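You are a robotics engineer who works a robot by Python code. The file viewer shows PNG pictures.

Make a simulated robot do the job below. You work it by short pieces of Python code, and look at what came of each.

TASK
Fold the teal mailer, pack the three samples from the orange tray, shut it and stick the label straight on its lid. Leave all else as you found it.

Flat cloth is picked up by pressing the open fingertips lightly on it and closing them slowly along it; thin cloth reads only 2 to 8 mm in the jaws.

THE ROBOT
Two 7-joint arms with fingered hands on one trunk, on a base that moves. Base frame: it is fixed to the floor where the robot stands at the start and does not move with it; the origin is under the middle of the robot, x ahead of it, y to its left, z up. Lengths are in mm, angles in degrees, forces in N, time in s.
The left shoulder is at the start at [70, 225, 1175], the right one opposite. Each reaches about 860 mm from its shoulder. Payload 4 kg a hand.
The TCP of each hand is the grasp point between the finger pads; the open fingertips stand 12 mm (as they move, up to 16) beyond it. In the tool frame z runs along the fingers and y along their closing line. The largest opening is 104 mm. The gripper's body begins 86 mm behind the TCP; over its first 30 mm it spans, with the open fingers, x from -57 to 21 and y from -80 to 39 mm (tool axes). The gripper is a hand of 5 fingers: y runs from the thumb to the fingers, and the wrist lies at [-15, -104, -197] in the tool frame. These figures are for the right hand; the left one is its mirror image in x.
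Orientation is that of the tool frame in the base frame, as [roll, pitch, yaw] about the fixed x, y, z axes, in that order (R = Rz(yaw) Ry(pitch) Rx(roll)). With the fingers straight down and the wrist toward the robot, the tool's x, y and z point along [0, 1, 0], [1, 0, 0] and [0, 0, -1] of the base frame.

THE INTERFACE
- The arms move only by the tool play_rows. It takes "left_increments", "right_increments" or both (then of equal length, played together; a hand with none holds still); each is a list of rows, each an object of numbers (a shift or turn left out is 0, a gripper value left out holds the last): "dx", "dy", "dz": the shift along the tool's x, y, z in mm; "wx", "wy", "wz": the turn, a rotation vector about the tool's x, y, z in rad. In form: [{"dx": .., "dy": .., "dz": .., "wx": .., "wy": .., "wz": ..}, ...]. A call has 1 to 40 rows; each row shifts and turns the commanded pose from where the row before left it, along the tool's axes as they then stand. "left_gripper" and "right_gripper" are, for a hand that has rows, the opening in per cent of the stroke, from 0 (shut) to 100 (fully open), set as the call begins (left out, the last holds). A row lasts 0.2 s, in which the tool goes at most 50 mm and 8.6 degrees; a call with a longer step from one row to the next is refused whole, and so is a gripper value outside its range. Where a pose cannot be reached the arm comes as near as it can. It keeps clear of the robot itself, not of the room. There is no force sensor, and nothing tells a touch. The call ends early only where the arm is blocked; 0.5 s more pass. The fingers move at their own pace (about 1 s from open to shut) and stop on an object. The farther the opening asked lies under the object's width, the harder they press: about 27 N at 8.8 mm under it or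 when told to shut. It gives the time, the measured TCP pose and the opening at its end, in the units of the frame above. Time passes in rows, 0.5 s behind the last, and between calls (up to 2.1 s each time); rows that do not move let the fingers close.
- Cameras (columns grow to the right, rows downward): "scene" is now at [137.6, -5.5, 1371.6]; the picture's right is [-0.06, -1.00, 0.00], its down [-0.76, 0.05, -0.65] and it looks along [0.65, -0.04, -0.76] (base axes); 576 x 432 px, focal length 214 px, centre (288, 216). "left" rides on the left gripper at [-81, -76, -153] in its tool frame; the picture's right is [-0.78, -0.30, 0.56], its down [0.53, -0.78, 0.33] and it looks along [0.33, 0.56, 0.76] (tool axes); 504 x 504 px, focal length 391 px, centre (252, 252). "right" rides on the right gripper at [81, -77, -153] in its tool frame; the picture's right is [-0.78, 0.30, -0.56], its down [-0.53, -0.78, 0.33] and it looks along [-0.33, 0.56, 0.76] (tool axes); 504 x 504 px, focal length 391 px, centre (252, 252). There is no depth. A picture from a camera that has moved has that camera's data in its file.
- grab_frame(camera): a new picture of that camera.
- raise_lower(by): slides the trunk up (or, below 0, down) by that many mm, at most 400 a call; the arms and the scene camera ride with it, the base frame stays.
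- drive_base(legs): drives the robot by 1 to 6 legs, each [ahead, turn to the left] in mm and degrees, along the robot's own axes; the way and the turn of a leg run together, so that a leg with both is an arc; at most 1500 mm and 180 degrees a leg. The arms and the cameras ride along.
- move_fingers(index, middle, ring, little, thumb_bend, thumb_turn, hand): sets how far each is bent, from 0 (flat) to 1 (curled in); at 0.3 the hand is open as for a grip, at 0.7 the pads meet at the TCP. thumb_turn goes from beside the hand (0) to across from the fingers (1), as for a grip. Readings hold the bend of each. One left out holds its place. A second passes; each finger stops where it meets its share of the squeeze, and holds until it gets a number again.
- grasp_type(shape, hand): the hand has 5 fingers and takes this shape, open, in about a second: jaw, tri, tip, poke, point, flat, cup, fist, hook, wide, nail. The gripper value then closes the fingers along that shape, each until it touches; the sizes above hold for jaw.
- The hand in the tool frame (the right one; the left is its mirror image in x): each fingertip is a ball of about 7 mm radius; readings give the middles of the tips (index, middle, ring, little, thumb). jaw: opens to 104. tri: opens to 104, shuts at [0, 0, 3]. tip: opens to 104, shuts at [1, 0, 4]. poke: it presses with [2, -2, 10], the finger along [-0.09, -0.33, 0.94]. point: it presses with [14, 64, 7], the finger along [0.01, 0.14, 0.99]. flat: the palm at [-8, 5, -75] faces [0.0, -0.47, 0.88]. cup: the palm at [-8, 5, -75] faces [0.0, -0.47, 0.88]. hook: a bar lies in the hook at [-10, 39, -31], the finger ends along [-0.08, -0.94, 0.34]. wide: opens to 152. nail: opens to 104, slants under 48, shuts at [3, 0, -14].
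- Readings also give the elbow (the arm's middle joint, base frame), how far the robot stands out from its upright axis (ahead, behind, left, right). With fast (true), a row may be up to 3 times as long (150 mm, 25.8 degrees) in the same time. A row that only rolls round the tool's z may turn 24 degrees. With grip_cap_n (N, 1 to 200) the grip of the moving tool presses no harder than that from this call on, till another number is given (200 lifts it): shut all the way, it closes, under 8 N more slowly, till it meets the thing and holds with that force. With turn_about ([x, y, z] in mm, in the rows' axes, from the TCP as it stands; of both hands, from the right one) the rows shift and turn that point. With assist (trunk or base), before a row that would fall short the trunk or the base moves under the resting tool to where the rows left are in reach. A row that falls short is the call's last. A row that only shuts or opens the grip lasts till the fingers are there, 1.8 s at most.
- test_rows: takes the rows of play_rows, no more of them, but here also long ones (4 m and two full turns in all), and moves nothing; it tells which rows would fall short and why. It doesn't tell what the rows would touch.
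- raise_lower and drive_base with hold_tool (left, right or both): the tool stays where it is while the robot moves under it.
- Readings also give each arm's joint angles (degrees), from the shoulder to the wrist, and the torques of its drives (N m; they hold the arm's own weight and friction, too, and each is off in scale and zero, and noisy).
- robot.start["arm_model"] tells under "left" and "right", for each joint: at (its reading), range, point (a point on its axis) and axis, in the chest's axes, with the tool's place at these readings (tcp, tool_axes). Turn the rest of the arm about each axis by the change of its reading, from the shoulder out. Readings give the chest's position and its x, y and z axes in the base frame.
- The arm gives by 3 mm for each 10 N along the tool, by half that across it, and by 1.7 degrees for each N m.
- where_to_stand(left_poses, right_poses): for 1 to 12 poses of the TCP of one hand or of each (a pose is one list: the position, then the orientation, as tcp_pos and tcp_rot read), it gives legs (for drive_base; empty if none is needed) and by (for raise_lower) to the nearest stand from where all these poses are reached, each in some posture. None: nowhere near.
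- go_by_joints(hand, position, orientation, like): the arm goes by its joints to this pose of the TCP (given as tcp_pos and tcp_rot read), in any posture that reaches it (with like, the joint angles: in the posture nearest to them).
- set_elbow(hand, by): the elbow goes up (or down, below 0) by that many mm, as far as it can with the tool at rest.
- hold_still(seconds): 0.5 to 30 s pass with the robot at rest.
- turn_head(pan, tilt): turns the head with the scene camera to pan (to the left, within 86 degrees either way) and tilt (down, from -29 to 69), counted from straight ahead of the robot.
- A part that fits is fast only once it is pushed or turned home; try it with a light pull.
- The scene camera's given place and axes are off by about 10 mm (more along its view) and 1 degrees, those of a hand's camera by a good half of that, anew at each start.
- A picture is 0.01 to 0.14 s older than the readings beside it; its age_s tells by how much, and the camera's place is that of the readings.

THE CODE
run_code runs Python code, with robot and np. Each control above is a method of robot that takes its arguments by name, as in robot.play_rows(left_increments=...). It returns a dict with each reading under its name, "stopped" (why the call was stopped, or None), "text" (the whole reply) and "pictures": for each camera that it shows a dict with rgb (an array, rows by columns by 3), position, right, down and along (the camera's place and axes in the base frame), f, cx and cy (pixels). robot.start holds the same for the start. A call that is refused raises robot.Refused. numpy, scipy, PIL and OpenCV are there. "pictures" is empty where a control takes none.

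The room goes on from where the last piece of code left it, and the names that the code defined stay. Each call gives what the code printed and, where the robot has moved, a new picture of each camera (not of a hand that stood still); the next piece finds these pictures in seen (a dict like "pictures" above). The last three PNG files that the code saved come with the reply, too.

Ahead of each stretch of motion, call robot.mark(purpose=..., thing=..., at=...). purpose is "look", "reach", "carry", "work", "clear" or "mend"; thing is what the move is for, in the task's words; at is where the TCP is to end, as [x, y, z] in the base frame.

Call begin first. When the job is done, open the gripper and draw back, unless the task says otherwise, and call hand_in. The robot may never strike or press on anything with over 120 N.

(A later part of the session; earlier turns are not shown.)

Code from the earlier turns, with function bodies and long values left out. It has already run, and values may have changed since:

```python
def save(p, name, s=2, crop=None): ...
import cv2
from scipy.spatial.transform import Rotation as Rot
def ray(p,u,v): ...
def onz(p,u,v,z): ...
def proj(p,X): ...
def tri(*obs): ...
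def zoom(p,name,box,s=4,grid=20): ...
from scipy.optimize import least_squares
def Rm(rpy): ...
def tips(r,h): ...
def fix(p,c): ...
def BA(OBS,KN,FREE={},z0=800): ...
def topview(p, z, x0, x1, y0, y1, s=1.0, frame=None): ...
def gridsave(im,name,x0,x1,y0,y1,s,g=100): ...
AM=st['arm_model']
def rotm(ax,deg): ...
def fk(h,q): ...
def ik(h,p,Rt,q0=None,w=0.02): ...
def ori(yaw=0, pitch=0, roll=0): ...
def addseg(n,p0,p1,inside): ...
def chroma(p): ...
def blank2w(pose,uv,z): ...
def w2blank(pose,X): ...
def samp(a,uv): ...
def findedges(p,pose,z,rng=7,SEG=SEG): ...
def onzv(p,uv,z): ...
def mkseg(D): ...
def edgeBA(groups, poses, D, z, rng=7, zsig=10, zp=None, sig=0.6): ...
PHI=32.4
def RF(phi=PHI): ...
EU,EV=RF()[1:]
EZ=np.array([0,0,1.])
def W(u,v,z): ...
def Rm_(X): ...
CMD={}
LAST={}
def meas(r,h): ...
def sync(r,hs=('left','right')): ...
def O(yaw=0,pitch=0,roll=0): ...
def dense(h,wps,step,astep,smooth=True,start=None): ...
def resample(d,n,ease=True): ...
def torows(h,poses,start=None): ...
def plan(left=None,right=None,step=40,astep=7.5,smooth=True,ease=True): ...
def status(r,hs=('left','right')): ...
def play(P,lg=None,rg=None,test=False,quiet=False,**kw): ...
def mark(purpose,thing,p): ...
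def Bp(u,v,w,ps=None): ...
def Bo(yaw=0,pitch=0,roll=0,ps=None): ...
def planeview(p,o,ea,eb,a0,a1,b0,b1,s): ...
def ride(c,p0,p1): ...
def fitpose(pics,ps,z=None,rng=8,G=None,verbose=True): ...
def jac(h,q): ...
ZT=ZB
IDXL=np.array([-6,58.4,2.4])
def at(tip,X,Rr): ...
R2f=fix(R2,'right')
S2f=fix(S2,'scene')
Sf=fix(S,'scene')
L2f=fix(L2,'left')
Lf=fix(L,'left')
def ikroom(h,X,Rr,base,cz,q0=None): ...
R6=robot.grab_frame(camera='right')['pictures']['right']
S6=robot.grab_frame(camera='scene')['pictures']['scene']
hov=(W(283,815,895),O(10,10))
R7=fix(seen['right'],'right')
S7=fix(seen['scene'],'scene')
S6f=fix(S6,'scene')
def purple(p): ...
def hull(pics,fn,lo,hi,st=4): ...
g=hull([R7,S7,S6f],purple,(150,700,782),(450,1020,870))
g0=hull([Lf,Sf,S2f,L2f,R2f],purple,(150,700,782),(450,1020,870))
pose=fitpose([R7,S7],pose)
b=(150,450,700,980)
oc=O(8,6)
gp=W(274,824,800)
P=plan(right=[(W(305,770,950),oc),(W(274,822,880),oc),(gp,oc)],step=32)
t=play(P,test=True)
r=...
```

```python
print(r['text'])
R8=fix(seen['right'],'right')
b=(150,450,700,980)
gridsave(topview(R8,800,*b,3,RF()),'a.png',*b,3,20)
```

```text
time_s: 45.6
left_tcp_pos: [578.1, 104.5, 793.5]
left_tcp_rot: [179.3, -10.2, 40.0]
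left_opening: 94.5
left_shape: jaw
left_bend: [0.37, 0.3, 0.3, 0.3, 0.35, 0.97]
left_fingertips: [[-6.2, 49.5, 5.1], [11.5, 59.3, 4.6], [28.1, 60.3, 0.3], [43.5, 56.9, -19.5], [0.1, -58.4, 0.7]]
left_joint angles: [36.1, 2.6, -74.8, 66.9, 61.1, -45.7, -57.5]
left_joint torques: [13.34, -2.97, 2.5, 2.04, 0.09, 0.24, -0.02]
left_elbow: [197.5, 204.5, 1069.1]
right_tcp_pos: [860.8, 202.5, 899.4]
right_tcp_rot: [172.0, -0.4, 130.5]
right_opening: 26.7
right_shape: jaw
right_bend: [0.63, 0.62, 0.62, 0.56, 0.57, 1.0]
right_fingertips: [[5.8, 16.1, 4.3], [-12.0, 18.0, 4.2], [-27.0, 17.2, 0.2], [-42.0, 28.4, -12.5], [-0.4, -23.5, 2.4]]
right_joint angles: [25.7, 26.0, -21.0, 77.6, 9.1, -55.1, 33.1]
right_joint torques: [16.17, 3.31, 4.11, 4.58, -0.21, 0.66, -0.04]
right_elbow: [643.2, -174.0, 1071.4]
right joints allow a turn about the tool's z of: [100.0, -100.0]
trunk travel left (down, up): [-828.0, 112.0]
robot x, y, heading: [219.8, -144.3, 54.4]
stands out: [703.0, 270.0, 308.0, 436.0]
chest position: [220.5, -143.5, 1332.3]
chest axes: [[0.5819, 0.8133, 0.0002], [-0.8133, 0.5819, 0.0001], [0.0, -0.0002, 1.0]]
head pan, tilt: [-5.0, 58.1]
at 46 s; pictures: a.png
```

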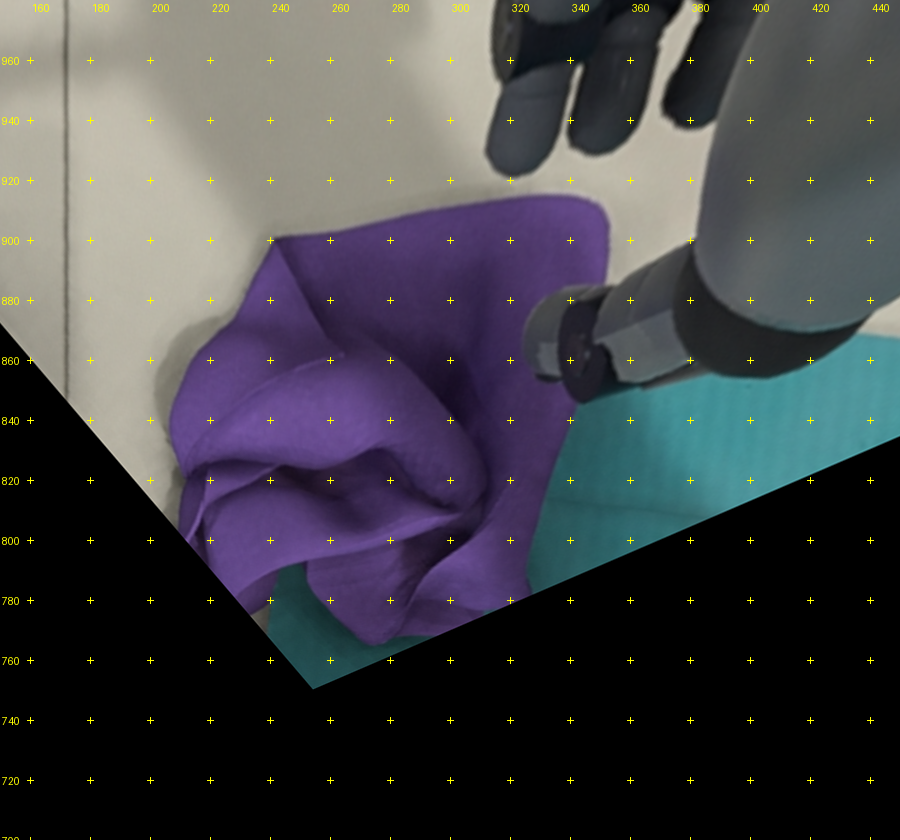

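```python
gp=W(268,822,803)
mark("mend","purple cloth lying on the teal mailer",gp)
P=plan(right=[(W(270,824,865),oc),(gp,oc)],step=16)
r=play(P,rg=85,grip_cap_n=200)
r=play({'right':[CMD['right']]*5},rg=0)
print(r['right_fingertips'])
```

```text
t 48.1 stopped None chest z 1332.4
  right room [268.6 822.1 803.5] err [0.6 0.1 0.5] aerr [-0.1 -0.1  0.2] open 87.9 elbow [ 453.  436. 1057.] q [26, 19, -23, 60, 3, -43, 36] tq [16.17, 1.84, 2.72, 4.39, -0.27, 0.77, 0.06]
t 50.0 stopped None chest z 1332.4
  right room [268.6 822.1 803.3] err [0.6 0.1 0.3] aerr [-0.1 -0.1  0.2] open 43.6 elbow [ 452.  439. 1056.] q [26, 19, -23, 60, 3, -43, 36] tq [16.11, 2.17, 2.92, 4.6, -0.28, 0.76, 0.05]
[[6.3, 23.9, 3.9], [-11.3, 25.9, 4.6], [-28.0, 25.3, -0.2], [-42.6, 26.6, -11.8], [-0.1, -33.6, 3.0]]
at 50 s; pictures: scene, right
```

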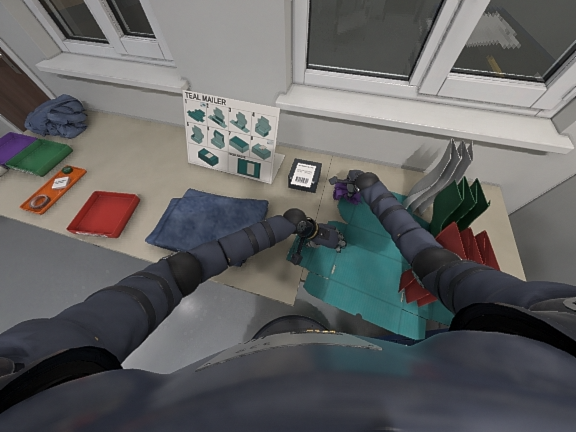

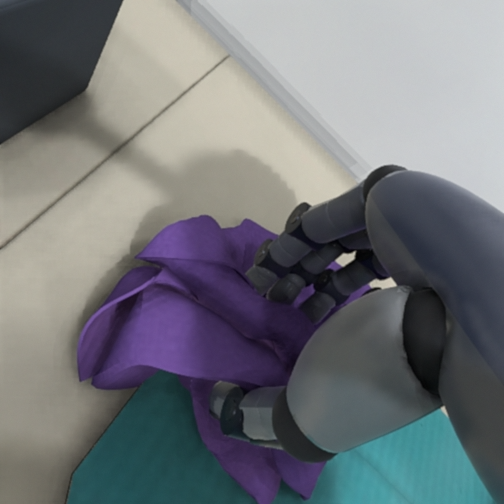

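```python
r=play({'right':[CMD['right']]*5},rg=0)
if r['right_opening']<15:
    mark("carry","purple cloth",gp+W(20,15,95))
    r=play(plan(right=[(gp+W(20,15,95),O(8,8))],step=22))
    print(r['right_fingertips'])
```

```text
t 53.5 stopped None chest z 1332.4
  right room [268.8 821.9 803.2] err [ 0.8 -0.1  0.2] aerr [-0.1 -0.   0.1] open 0.0 elbow [ 452.  439. 1056.] q [26, 19, -23, 60, 2, -43, 36] tq [14.94, 1.98, 2.54, 4.27, -0.13, 0.54, 0.0]
t 55.2 stopped None chest z 1332.5
  right room [289.1 835.7 896.4] err [ 1.1 -1.3 -1.6] aerr [-0.1  0.1 -0.1] open 0.0 elbow [ 493.  447. 1071.] q [26, 26, -22, 77, 9, -55, 34] tq [17.17, 3.08, 4.74, 5.29, -0.45, 1.11, 0.06]
[[7.2, 2.7, 3.6], [-7.6, 5.5, 4.9], [-27.0, 0.3, 0.5], [-43.1, 2.0, -11.3], [0.7, -10.3, 3.8]]
at 55 s; pictures: scene, right
```

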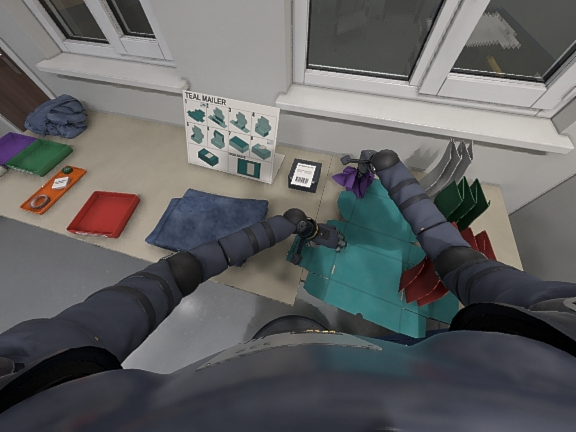

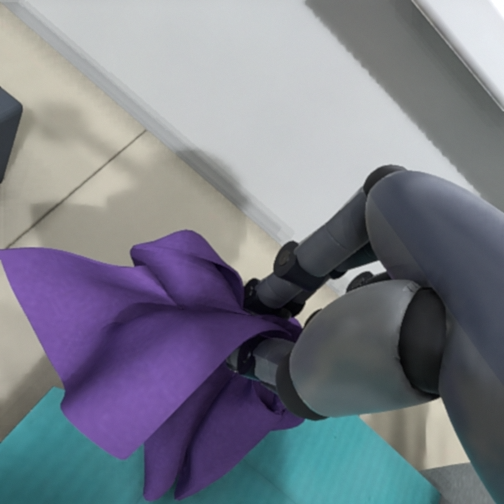

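```python
FREE_S=[('left',[26.5,8.6,-15.4,124.6,5.8,-112,18.9],[13.55,.5,1.15,2.45,-.2,.64,-.02]),
('left',[40,-1,-53,52,54,-49,-55],[17.2,-3.6,2.15,3.5,.48,.57,-.05]),
('right',[5.4,29.4,-.6,136,24.7,-99.6,21.4],[8.25,3.68,3.2,3.4,-.18,.74,.01]),
('right',[-26,25,-34,126,-39,-50,55],[.9,.57,1.0,5.45,-.5,.6,0]),
('right',[20,22,-32,111,9,-70,27],[12.28,.83,3.89,4.74,-.35,.94,.05]),
('right',[-28,43,2,140,5,-66,47],[2.85,4.37,3.93,4.12,-.49,.6,-.02]),
('right',[25.7,26,-21,77.6,9.1,-55.1,33.1],[16.17,3.31,4.11,4.58,-.21,.66,-.04]),
('right',[26,19,-23,60,3,-43,36],[16.1,2.0,2.8,4.5,-.27,.76,.05])]
def gravreg(h,q):
    m=AM[h];Rr=np.eye(3);t=np.zeros(3);P=[];A=[]
    for i in range(7):
        p=np.array(m['point'][i]);P.append(Rr@p+t);A.append(Rr@np.array(m['axis'][i]))
        Ri=rotm(m['axis'][i],q[i]-m['at'][i]); t=Rr@(p-Ri@p)+t; Rr=Rr@Ri
    x=Rr@np.array(m['tcp'])+t
    ms=[(P[3],3),(P[5],5),(P[6]+0*x,7),(x,7)]
    return np.array([[np.cross(A[i],(c-P[i])/1000)[2]*9.81 if i<n else 0 for c,n in ms] for i in range(7)])
Wt=np.array([1,1,1.5,1.5,5,5,5])
A_=np.vstack([gravreg(h,q)*Wt[:,None] for h,q,_ in FREE_S]);b_=np.concatenate([np.array(t)*Wt for _,_,t in FREE_S])
MS=np.linalg.lstsq(A_,b_,rcond=None)[0];print(MS.round(2)); print(((b_-A_@MS).reshape(-1,7)/Wt).round(2))
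def force(r,h):
    q=r[h+'_joint angles'];d=gravreg(h,q)@MS-np.array(r[h+'_joint torques']);J=jac(h,q)
    F=np.linalg.lstsq(J[:3].T*Wt[:,None],d*Wt,rcond=None)[0]
    return Rm_(rotm([0,0,1],r['robot x, y, heading'][2])@F).round(1)
def status(r,hs=('left','right')):
    print('t',r['time_s'],'stopped',r['stopped'],'chest z',r['chest position'][2])
    for h in hs:
        p,Rr=meas(r,h);e=Rm_(p-CMD[h][0]);ae=np.degrees(Rot.from_matrix(Rr@CMD[h][1].T).as_rotvec())
        print(' ',h,'room',Rm_(p).round(1),'err',e.round(1),'aerr',Rm_(ae).round(1),'F',force(r,h),'open',r[h+'_opening'],'elbow',Rm_(r[h+'_elbow']).round(),'q',np.round(r[h+'_joint angles']).astype(int).tolist())
status(r)
L8=fix(robot.grab_frame(camera='left')['pictures']['left'],'left');S8=fix(seen['scene'],'scene')
pose=fitpose([S8,L8,fix(seen['right'],'right')],pose)
print(w2blank(pose,tips(r,'left')).round(1),tips(r,'left')[:,2].round(1),r['left_fingertips'])
zoom(L8,'a.png',(100,100,504,504),2,0)
```

```text
[2.97 1.09 0.23 0.58]
[[ 2.05  0.26 -0.45 -1.41 -0.04 -0.01 -0.07]
 [ 2.03  0.37 -0.91 -1.85  0.13  0.06 -0.07]
 [ 1.41 -1.98  0.31 -0.53  0.01  0.1  -0.04]
 [ 1.16 -1.46  0.21 -1.15  0.08 -0.03 -0.07]
 [ 1.37 -0.87  0.38 -0.67 -0.02  0.11 -0.01]
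 [ 1.5  -2.79  0.23 -0.95  0.05 -0.06 -0.08]
 [ 2.68 -1.75  0.39 -1.    0.08 -0.07 -0.1 ]
 [ 2.4  -1.73  0.06 -1.14 -0.04  0.1  -0.01]]
t 55.2 stopped None chest z 1332.5
  left room [221.8 544.9 793. ] err [1.8 4.1 4.8] aerr [ 0.4 -1.1 -0.2] F [ 1.  -0.2  3.7] open 95.2 elbow [ -67.  276. 1069.] q [36, 3, -75, 67, 61, -46, -58]
  right room [289.1 835.7 896.4] err [ 1.1 -1.3 -1.6] aerr [-0.1  0.1 -0.1] F [ 1.1 -3.  -0.4] open 0.0 elbow [ 493.  447. 1071.] q [26, 26, -22, 77, 9, -55, 34]
pose room [390. 526.] rel -5.57 n [8, 2] rms 0.05
[[-120.5    9.8]
 [-114.2   27.7]
 [-116.8   43.1]
 [-123.    53.6]
 [-226.1  -10.5]] [787.3 791.2 798.4 820.6 791.6] [[-4.9, 49.0, 5.5], [11.5, 59.3, 4.6], [28.1, 60.3, 0.3], [43.5, 56.9, -19.5], [0.1, -58.4, 0.7]]
at 57 s; pictures: a.png
```

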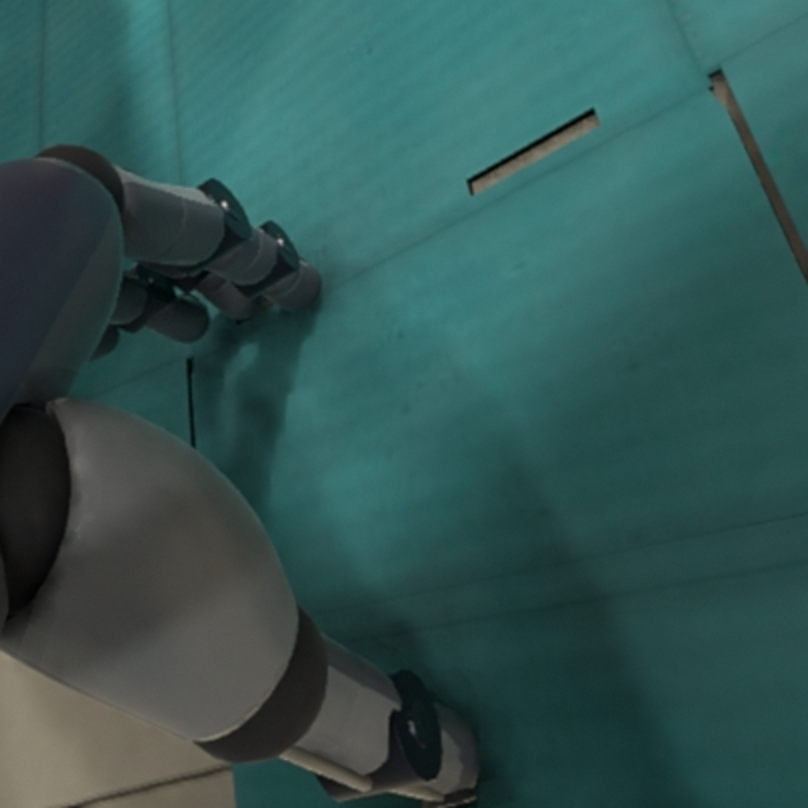

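```python
def ptpose(obs,ps):
    s=least_squares(lambda x:np.concatenate([proj(p,blank2w(x,[b[:2]],ZT+(b[2] if len(b)>2 else 0))[0])-uv for p,b,uv in obs]),ps)
    print('pose room',Rm_([s.x[0],s.x[1],0])[:2].round(1),'rel',round(s.x[2]-PHI,2),'res',s.fun.round(1)); return s.x
pose=ptpose([(L8,(-115.3,-24.5),(335,193)),(L8,(-115.3,-55.5),(398.5,158.5)),(L8,(-120,-78),(457.5,136.5)),(L8,(-126,78.7),(194.7,279))],pose)
print(w2blank(pose,tips(r,'left')).round(1))
A_=np.vstack([np.hstack([gravreg(h,q),np.eye(7)*(h=='left'),np.eye(7)*(h=='right')])*Wt[:,None] for h,q,_ in FREE_S])
x_=np.linalg.lstsq(A_,b_,rcond=None)[0];MS=x_[:4];OFF={'left':x_[4:11],'right':x_[11:]};print(MS.round(2),((b_-A_@x_).reshape(-1,7)/Wt).std(0).round(2))
def force(r,h):
    q=r[h+'_joint angles'];d=gravreg(h,q)@MS+OFF[h]-np.array(r[h+'_joint torques']);J=jac(h,q)
    F=np.linalg.lstsq(J[:3].T*Wt[:,None],d*Wt,rcond=None)[0]
    return Rm_(rotm([0,0,1],r['robot x, y, heading'][2])@F).round(1)
print(force(r,'left'),force(r,'right'))
pose0=pose.copy()
pm=np.array([*(W(352,478,0)[:2]),PHI-3]);pT=np.array([*(W(303,474,0)[:2]),PHI+.3])
c0=(CMD['left'][0]+[0,0,-1],CMD['left'][1])
P=plan(left=[c0,ride(c0,pose0,pm),ride(c0,pose0,pT)],right=[(W(345,893,885),O(8,14))],step=12)
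t=play(P,test=True)
if 'short' not in t['text'] and abs(pose[2]-PHI+7.5)<2:
    mark("carry","teal mailer",ride(c0,pose0,pT)[0])
    r=play(P)
```

```text
pose room [392.8 504.8] rel -7.86 res [ 0.2 -2.4 -0.3 -0.7 -0.   2.   0.5  1.1]
[[-126.6   25.6]
 [-120.9   43.7]
 [-124.2   59. ]
 [-130.8   69.3]
 [-231.3    1.1]]
[ 3.24 -1.21  3.32 -0.32] [0.43 0.54 0.18 0.17 0.04 0.06 0.03]
[0.8 0.6 2.4] [ 0.2 -1.1 -1.8]
11 rows: every row is in reach
left fingertips at the last pose, as now bent (base frame): [[515.0, 118.0, 784.0], [534.0, 123.0, 788.0], [545.0, 134.0, 795.0], [550.0, 145.0, 816.0], [438.0, 194.0, 789.0]]
right fingertips at the last pose, as now bent (base frame): [[937.0, 194.0, 881.0], [949.0, 184.0, 880.0], [957.0, 166.0, 884.0], [966.0, 153.0, 896.0], [931.0, 180.0, 878.0]]
t 62.3 stopped None chest z 1332.5
  left room [131.6 491.5 792.8] err [4.8 6.3 5.6] aerr [ 0.5 -1.9 -0.2] F [2.7 1.2 5.5] open 95.2 elbow [-151.  204. 1066.] q [30, 21, -72, 86, 56, -43, -49]
  right room [344.7 892.7 885.1] err [-0.3 -0.3  0.1] aerr [-0.4  0.2  0.1] F [-1.3 -4.  -1.5] open 0.0 elbow [ 501.  465. 1087.] q [30, 29, -20, 63, 14, -39, 28]
at 62 s; pictures: scene, right, left
```

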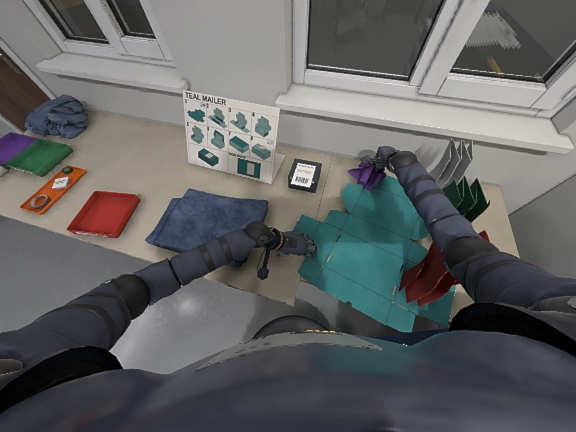

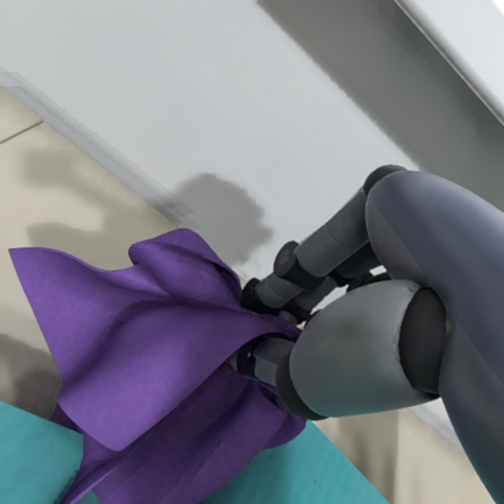

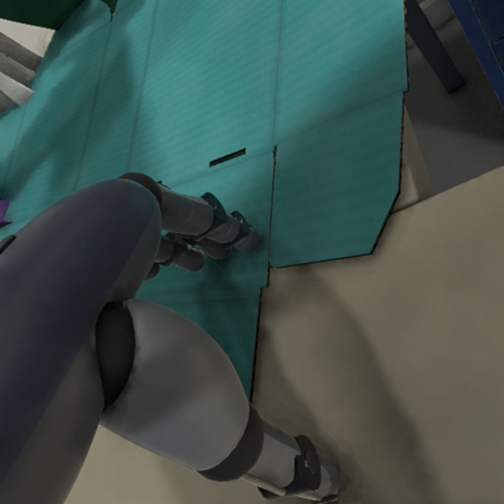

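```python
L9=fix(seen['left'],'left');R9=fix(seen['right'],'right');S9=fix(seen['scene'],'scene')
b=(50,750,280,1060)
gridsave(topview(S9,ZT,*b,1.3,RF()),'a.png',*b,1.3,50)
zoom(R9,'b.png',(0,220,340,504),3.2,0)
pose=ptpose([(L9,(-115.3,-24.5),(209.5,165)),(L9,(-115.3,-55.5),(245.5,152)),(L9,(-120,-78),(274.5,147)),(L9,(-190.5,-135),(372,253))],pose)
print(w2blank(pose,tips(r,'left')).round(1),tips(r,'left')[:,2].round(1),r['left_fingertips'])
b=(50,600,300,800)
gridsave(topview(L9,ZT,*b,2,RF()),'c.png',*b,2,50)
```

```text
pose room [372.4 533.4] rel -12.4 res [ 4.2  2.3  1.6  0.6  0.3  0.4 -2.4 -1.6]
[[-177.3  -72.3]
 [-179.5  -54. ]
 [-186.1  -39.9]
 [-195.1  -31.4]
 [-277.8 -119.9]] [789.5 791.8 798.9 821.  790.6] [[-5.8, 52.6, 3.7], [11.5, 59.3, 4.6], [28.1, 60.3, 0.3], [43.5, 56.9, -19.5], [0.1, -58.4, 0.7]]
at 62 s; pictures: a.png, b.png, c.png
```

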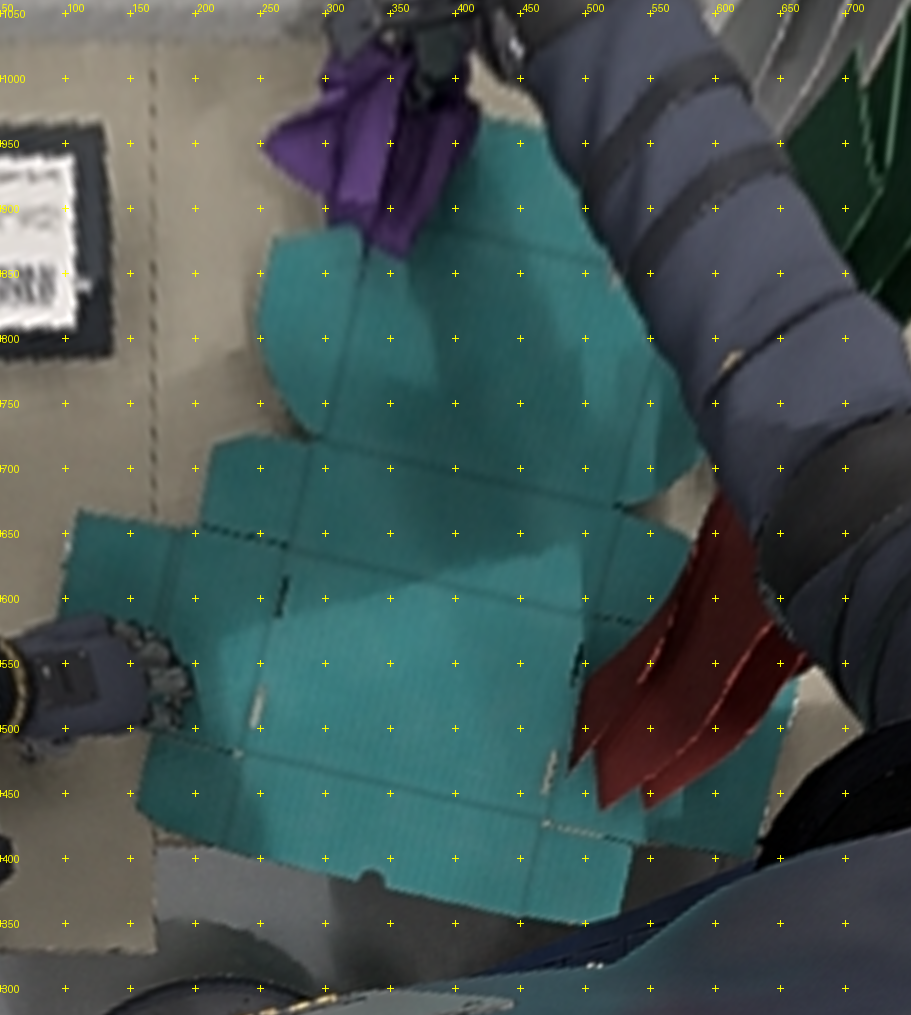

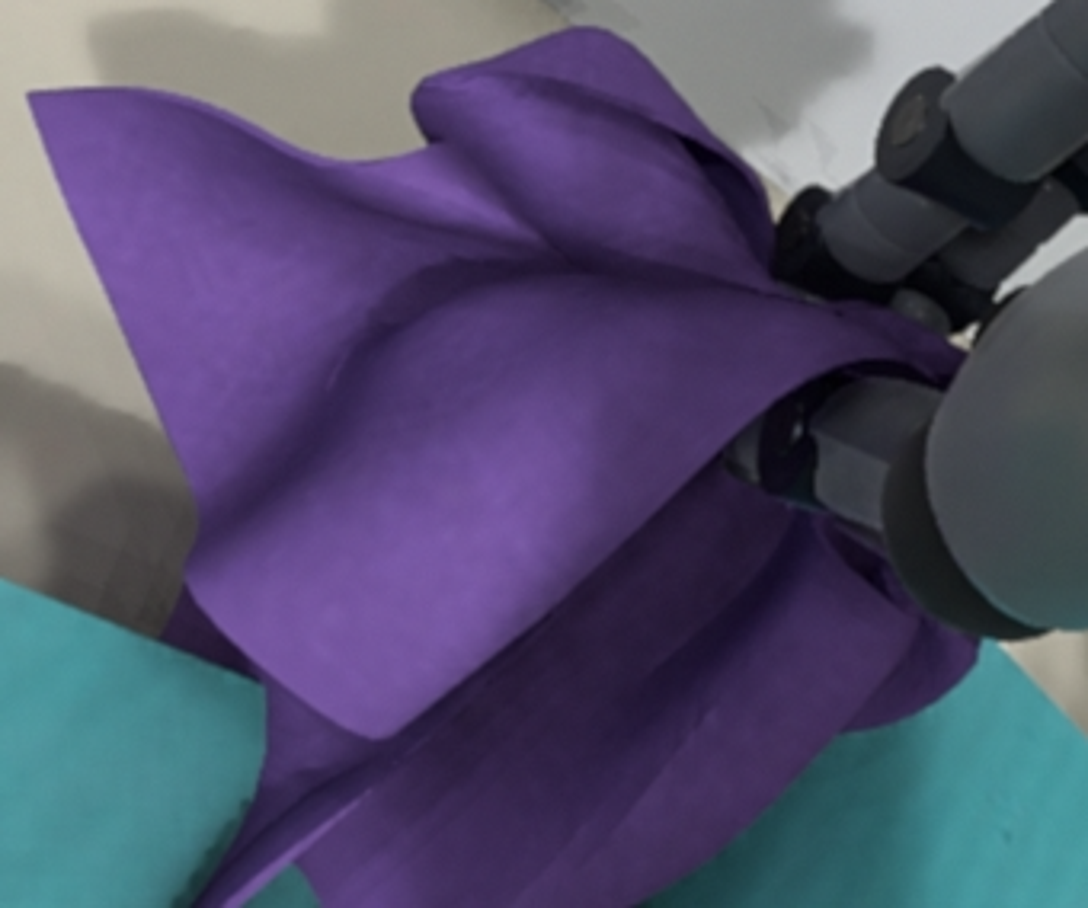

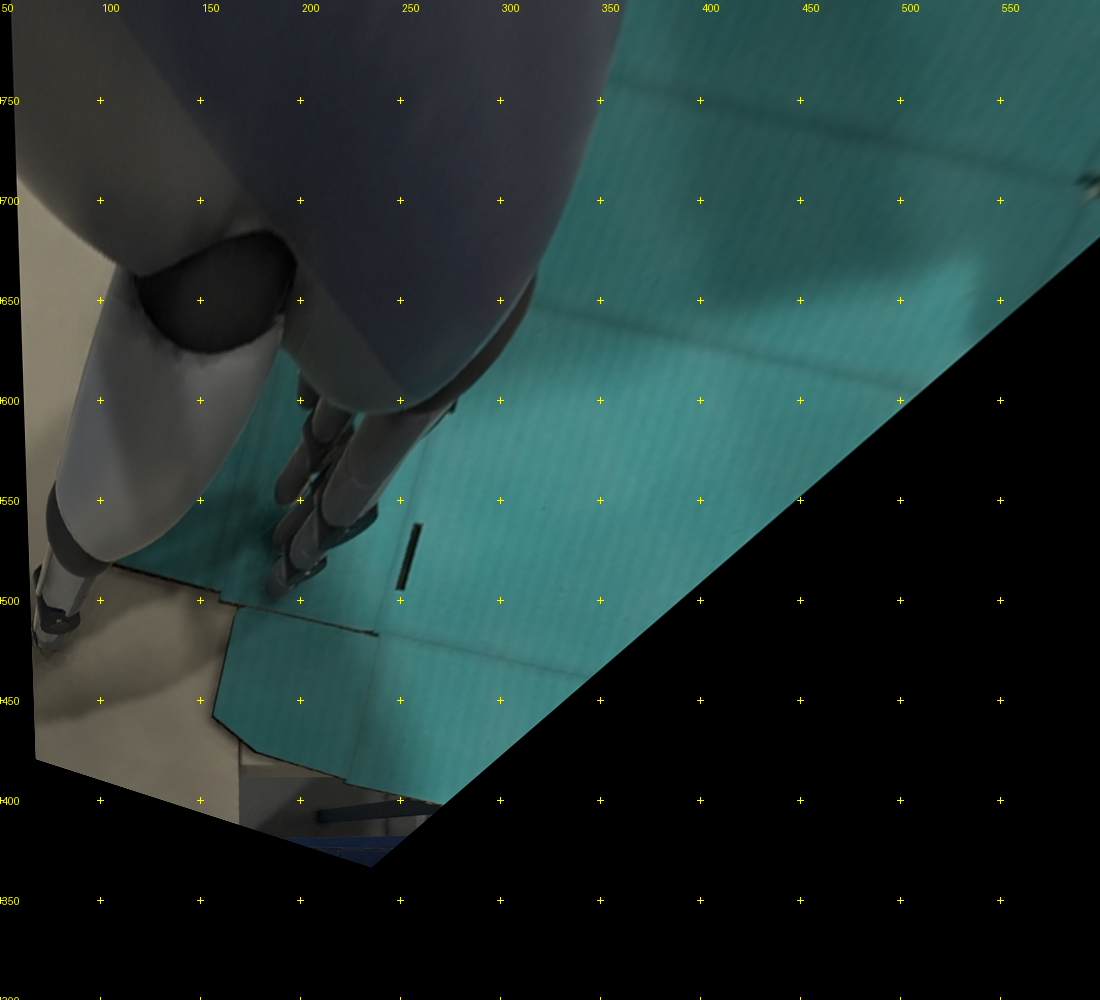

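```python
uv=proj(S9,W(326,884,ZT));print(uv)
X,e=tri((S9,*uv),(R9,83,435));print(Rm_(X).round(),e)
zoom(S9,'a.png',(325,145,415,235),12,10)
zoom(R9,'b.png',(30,380,190,504),8,20)
R9b=fix(robot.grab_frame(camera='right')['pictures']['right'],'right')
print(Rm_(R9['position']).round(), Rm_(Bp(-110,295,0)).round())
zoom(R7,'c.png',(40,110,240,280),6,20)
```

```text
[362.74778459 185.13501633]
[316. 842. 827.] [array([-0.4, -0. ]), array([3.6, 1.9])]
[ 282.  781. 1008.] [328. 845. 781.]
at 64 s; pictures: a.png, b.png, c.png
```

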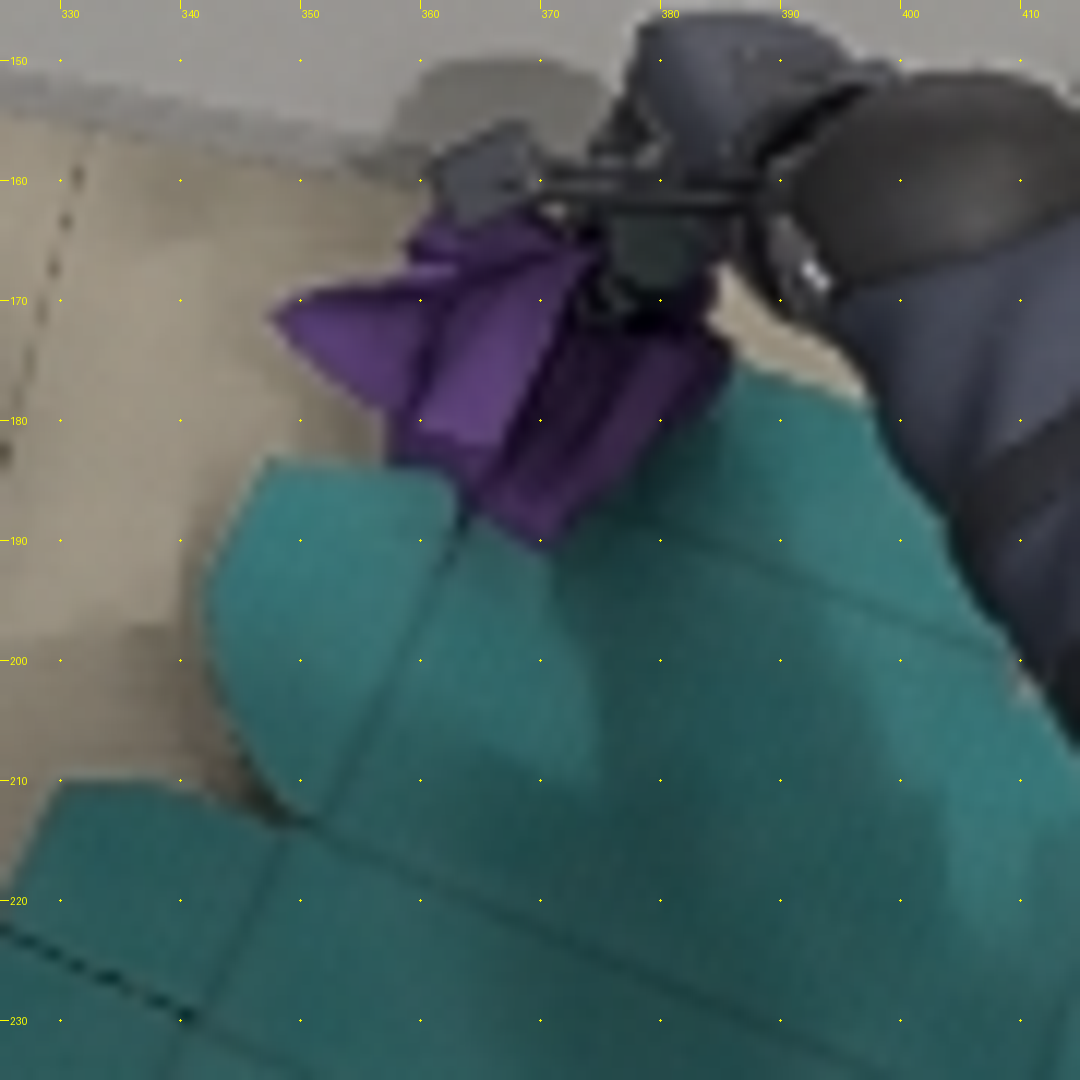

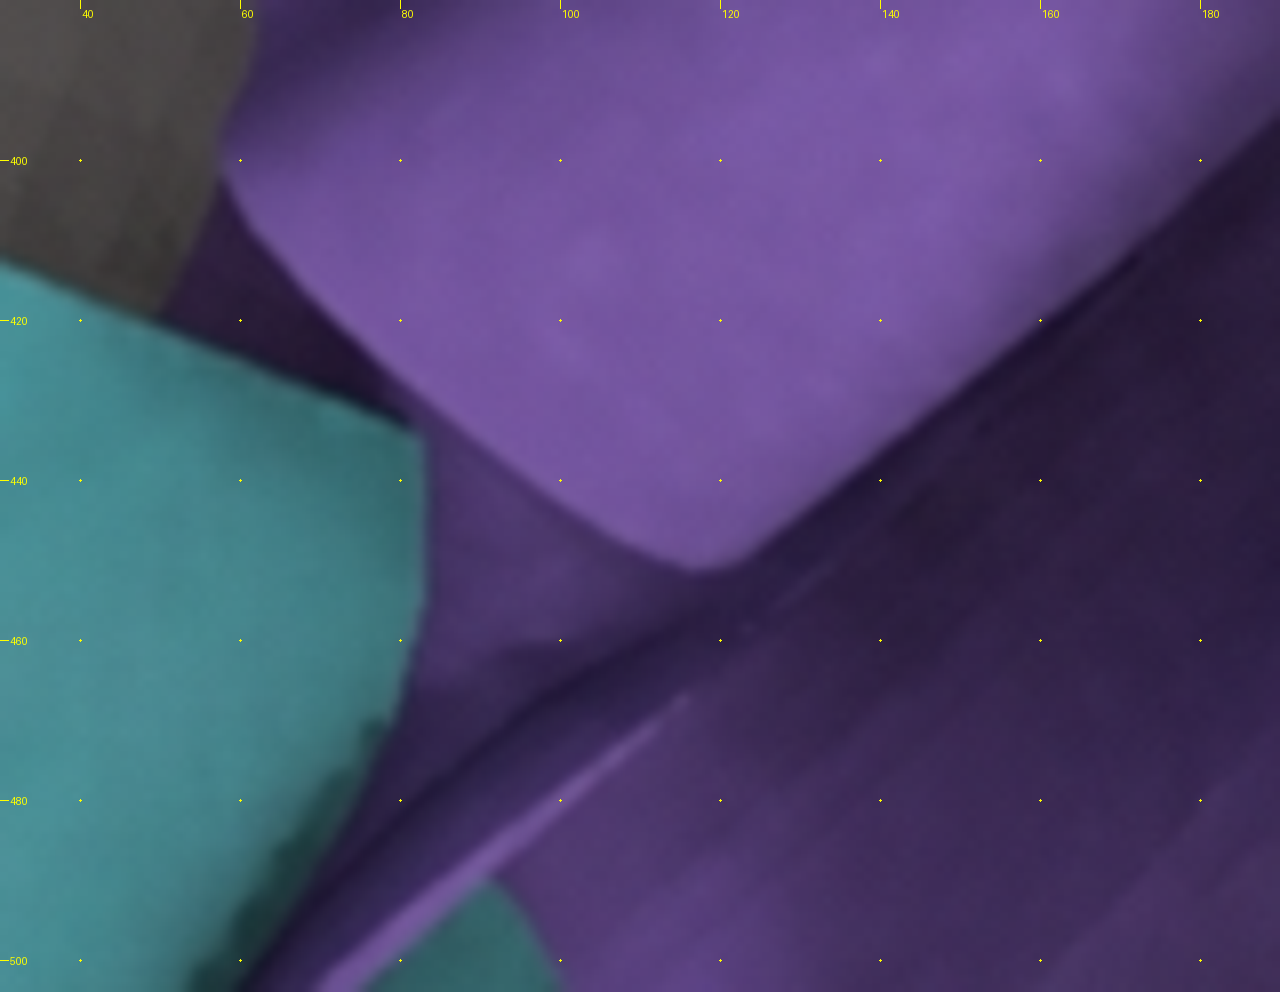

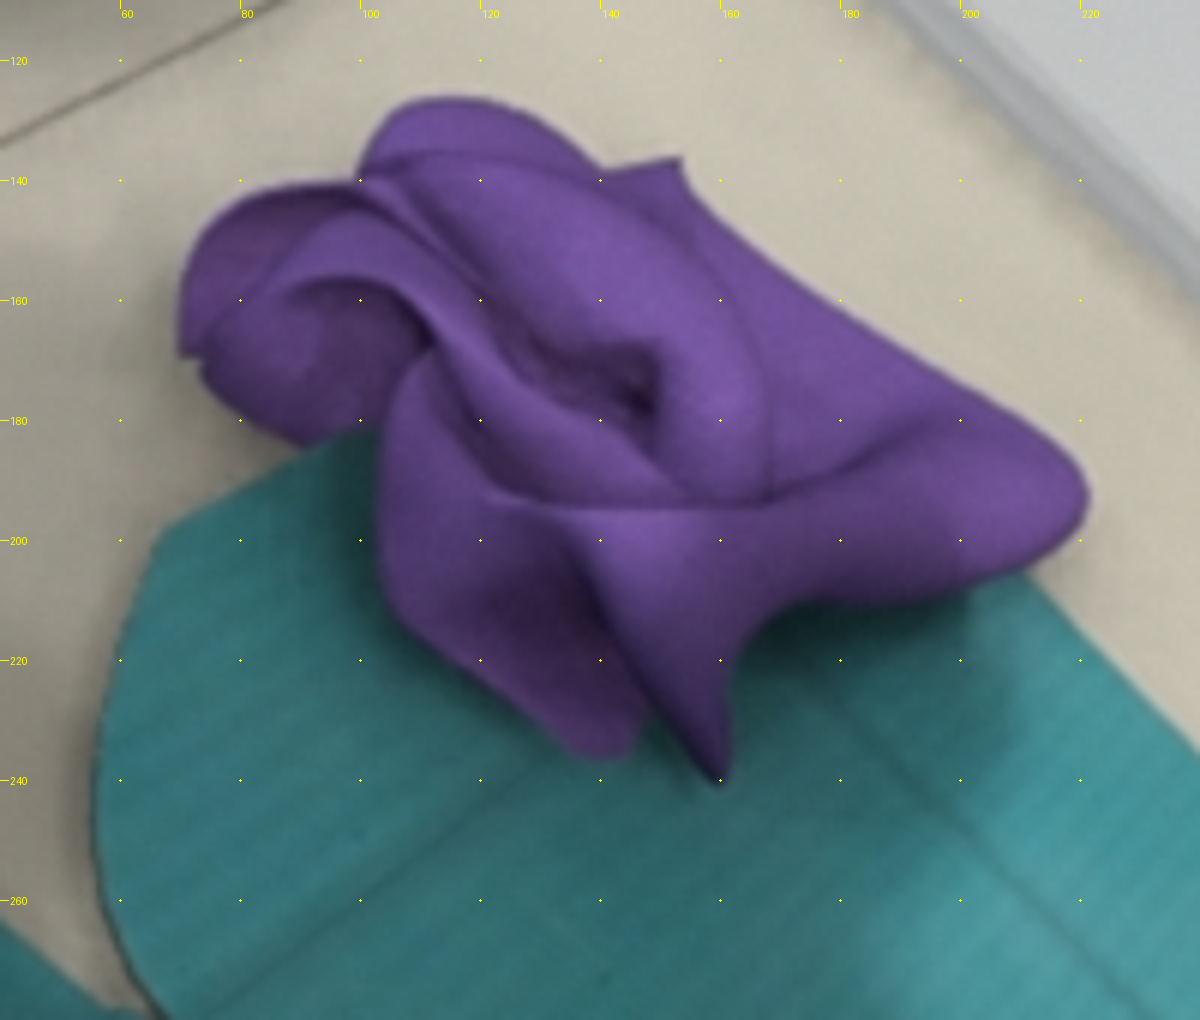

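```python
oL=Bo(-75,-0.5,10)
a0=at(IDXL,Bp(-119,36,8.3+16),oL)
mark("mend","teal mailer caught on the purple cloth",a0[0])
P=plan(left=[(CMD['left'][0]+[0,0,22],CMD['left'][1]),a0],right=[(W(322,905,828),O(10,20))],step=25,smooth=4)
t=play(P,test=True)
if 'short' not in t['text']: r=play(P)
```

```text
8 rows: every row is in reach
left fingertips at the last pose, as now bent (base frame): [[644.0, 102.0, 808.0], [661.0, 105.0, 812.0], [675.0, 114.0, 818.0], [683.0, 123.0, 840.0], [584.0, 196.0, 812.0]]
right fingertips at the last pose, as now bent (base frame): [[935.0, 220.0, 824.0], [949.0, 207.0, 823.0], [955.0, 192.0, 827.0], [964.0, 179.0, 839.0], [929.0, 205.0, 820.0]]
t 66.9 stopped None chest z 1333.3
  left room [209.3 600.3 814. ] err [3.9 3.5 4.8] aerr [ 0.  -0.6 -0.2] F [ 0.1 -0.8  1.1] open 97.4 elbow [ -48.  321. 1101.] q [44, -4, -74, 52, 75, -50, -73]
  right room [323.4 904.5 827. ] err [ 1.4 -0.5 -1. ] aerr [-0.4  0.1  0. ] F [ 0.8 -3.4  2.2] open 0.0 elbow [ 460.  467. 1079.] q [31, 22, -19, 46, 4, -20, 30]
at 67 s; pictures: scene, right, left
```

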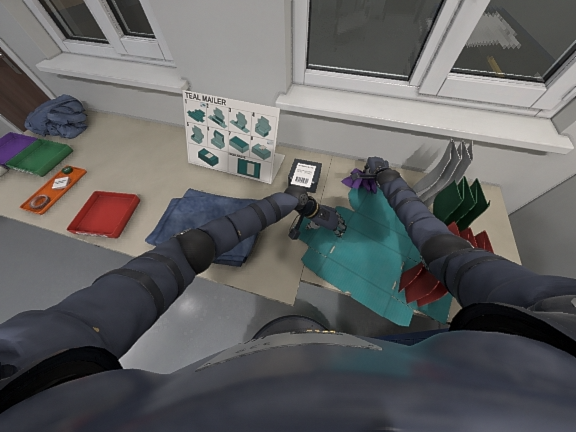

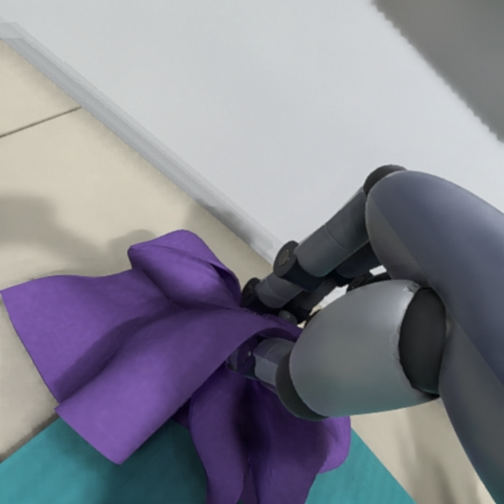

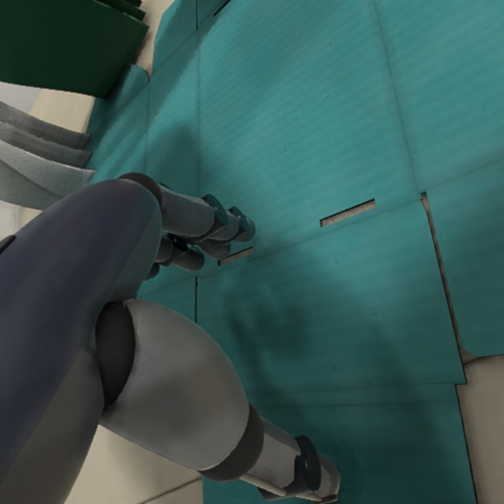

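```python
sync(r,['left'])
La=fix(seen['left'],'left');Sa=fix(seen['scene'],'scene')
pose=ptpose([(La,(-115.3,-24.5),(321,223.5)),(La,(-115.3,-55.5),(374.5,203)),(La,(-120,-78),(423.5,193.5)),(La,(-115.3,56),(218.5,263)),(La,(-197.5,-77),(465.5,383.5)),(La,(-126,78.7),(196.3,277))],pose)
pose_s=fitpose([Sa],pose)
print(w2blank(pose,tips(r,'left')).round(1),tips(r,'left')[:,2].round(1),r['left_fingertips'],r['left_bend'])
b=(50,750,280,1060)
gridsave(topview(Sa,ZT,*b,1.2,RF()),'a.png',*b,1.2,50)
```

```text
pose room [376.8 554.6] rel -18.41 res [ 1.4 -0.3  2.2  0.6  2.1  2.6  1.  -2.7 -3.7 -3.6  0.8  6. ]
pose room [375.4 557.3] rel -17.45 n [18] rms 0.11
[[-117.8    6.2]
 [-122.4   21.4]
 [-126.9   37.9]
 [-134.3   47.6]
 [-229.6  -30.7]] [809.8 813.7 818.7 840.9 812.7] [[-5.8, 57.5, 3.3], [10.5, 58.6, 2.3], [28.1, 60.3, 0.3], [43.5, 56.9, -19.5], [0.1, -60.1, 1.2]] [0.3, 0.3, 0.3, 0.3, 0.35, 0.97]
at 67 s; pictures: a.png
```

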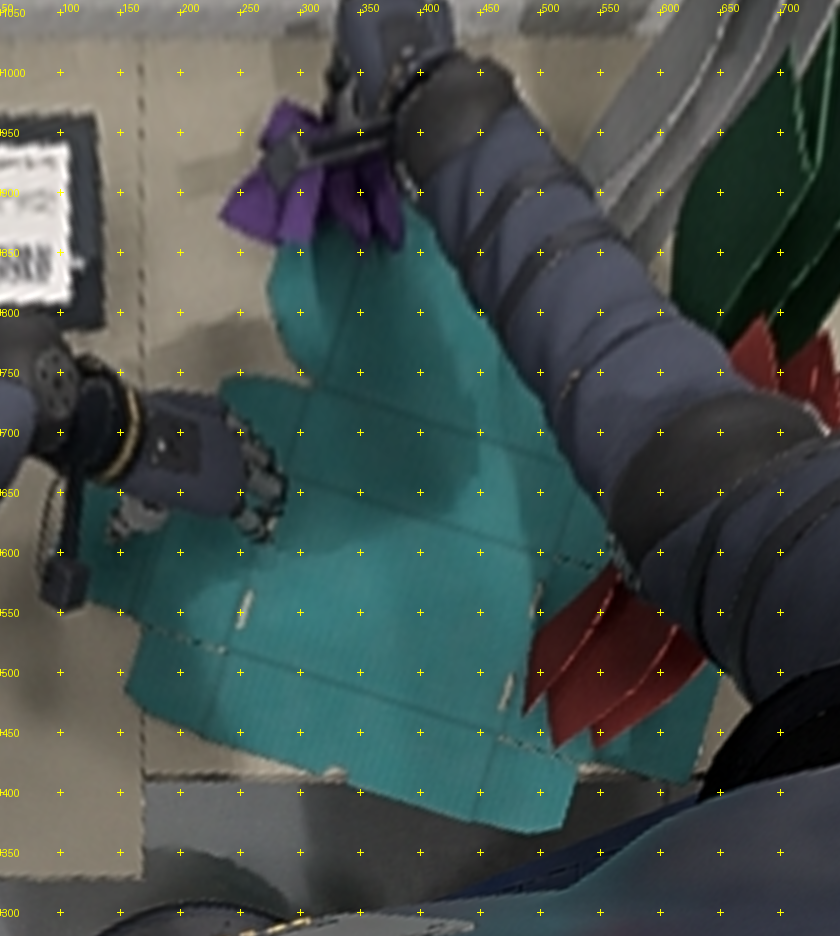

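```python
pose=np.array([*(W(376.3,555.5,0)[:2]),PHI-18.0])
oL=Bo(-62,-1.5,13)
a0=at(IDXL,Bp(-118,40,8.3+7),oL); a1=at(IDXL,Bp(-118,40,8.3-8),oL); a2=at(IDXL,Bp(-123,25,8.3-8),oL); a3=at(IDXL,Bp(-125,-12,8.3-8),oL)
P=plan(left=[a0],step=20,ease=False); CM=dict(CMD); CMD['left']=a0
P2=plan(left=[a1,a2,a3],step=6,smooth=False,ease=False); CMD.update(CM)
P={'left':P['left']+P2['left']}
t=play(P,test=True)
if 'short' not in t['text']:
    mark("mend","teal mailer caught on the purple cloth",a3[0])
    r=play(P); status(r,['right']); print(r['left_fingertips'],tips(r,'left')[:,2].round(1))
    Rb=fix(robot.grab_frame(camera='right')['pictures']['right'],'right'); save(Rb,'a.png',1.5)
```

```text
14 rows: every row is in reach
left fingertips at the last pose, as now bent (base frame): [[627.0, 101.0, 780.0], [640.0, 111.0, 784.0], [653.0, 121.0, 791.0], [658.0, 130.0, 813.0], [551.0, 191.0, 786.0]]
t 72.3 stopped None chest z 1332.4
  left room [198.7 582.5 792.5] err [3.2 5.1 6. ] aerr [ 1.1 -1.5  0.2] F [ 2.1  2.8 11. ] open 91.5 elbow [ -81.  308. 1094.] q [44, 3, -84, 62, 69, -36, -56]
t 72.3 stopped None chest z 1332.4
  right room [323.9 904.3 827. ] err [ 1.9 -0.7 -1. ] aerr [-0.3  0.2  0.1] F [-0.3  0.1 -0.3] open 0.0 elbow [ 461.  467. 1078.] q [31, 22, -19, 46, 4, -20, 30]
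[[-6.4, 59.4, 3.3], [10.8, 59.7, 3.3], [28.1, 60.3, 0.3], [43.5, 56.9, -19.5], [0.8, -56.3, 1.2]] [788.  792.1 799.1 822.  791.3]
at 73 s; pictures: scene, left, a.png
```

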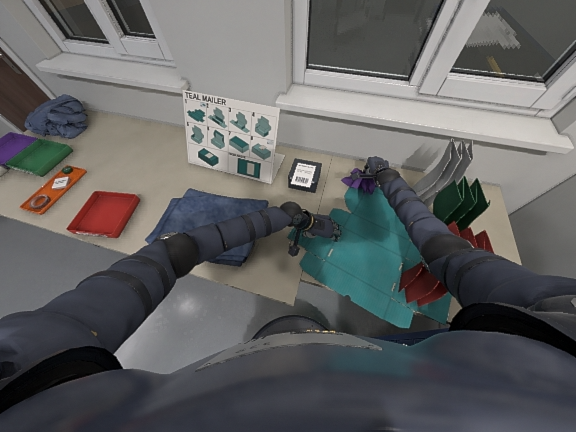

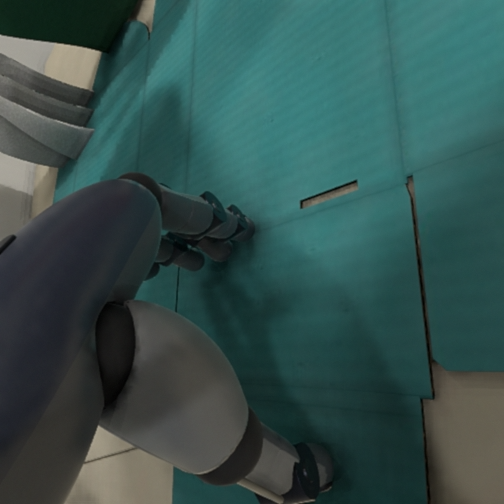

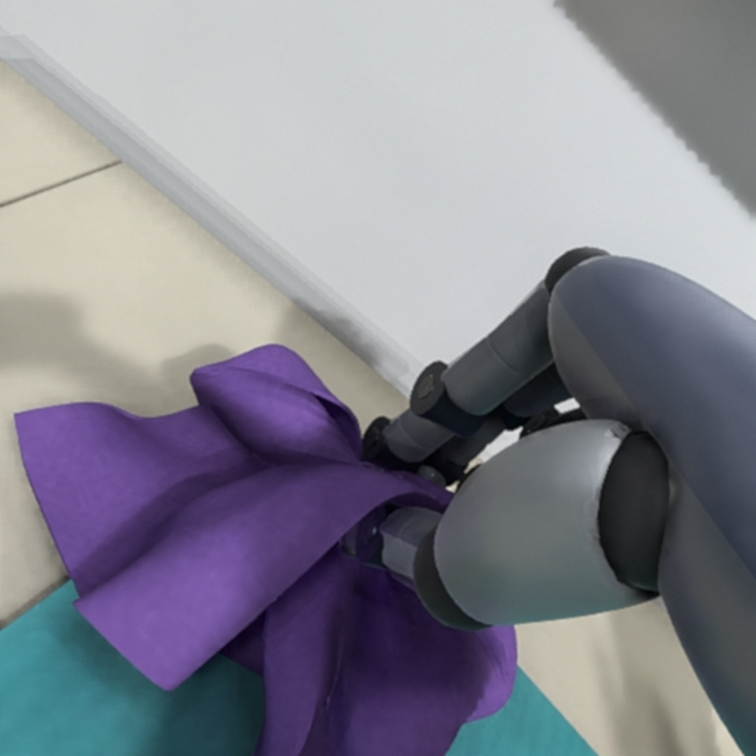

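```python
Lb=fix(seen['left'],'left');Sb=fix(seen['scene'],'scene')
pose=ptpose([(Lb,(-115.3,-24.5),(301,204.5)),(Lb,(-115.3,-55.5),(357,184.5)),(Lb,(-120,-78),(409.5,178)),(Lb,(-197.5,-77),(433,399))],pose)
pose_s=fitpose([Sb],pose)
print(w2blank(pose,tips(r,'left')).round(1))
zoom(Lb,'a.png',(160,150,440,300),4.5,20)
b=(50,750,280,1060)
gridsave(topview(Sb,ZT,*b,1.2,RF()),'b.png',*b,1.2,50)
```

```text
pose room [372.2 546.3] rel -15.27 res [ 1.6  2.5  2.   3.   1.7  3.  -1.3 -5.9]
pose room [373.3 546.5] rel -14.76 n [15] rms 0.12
[[-121.1   10.3]
 [-128.1   25.4]
 [-134.6   40.1]
 [-142.2   47.8]
 [-228.1  -34.3]]
at 73 s; pictures: a.png, b.png
```

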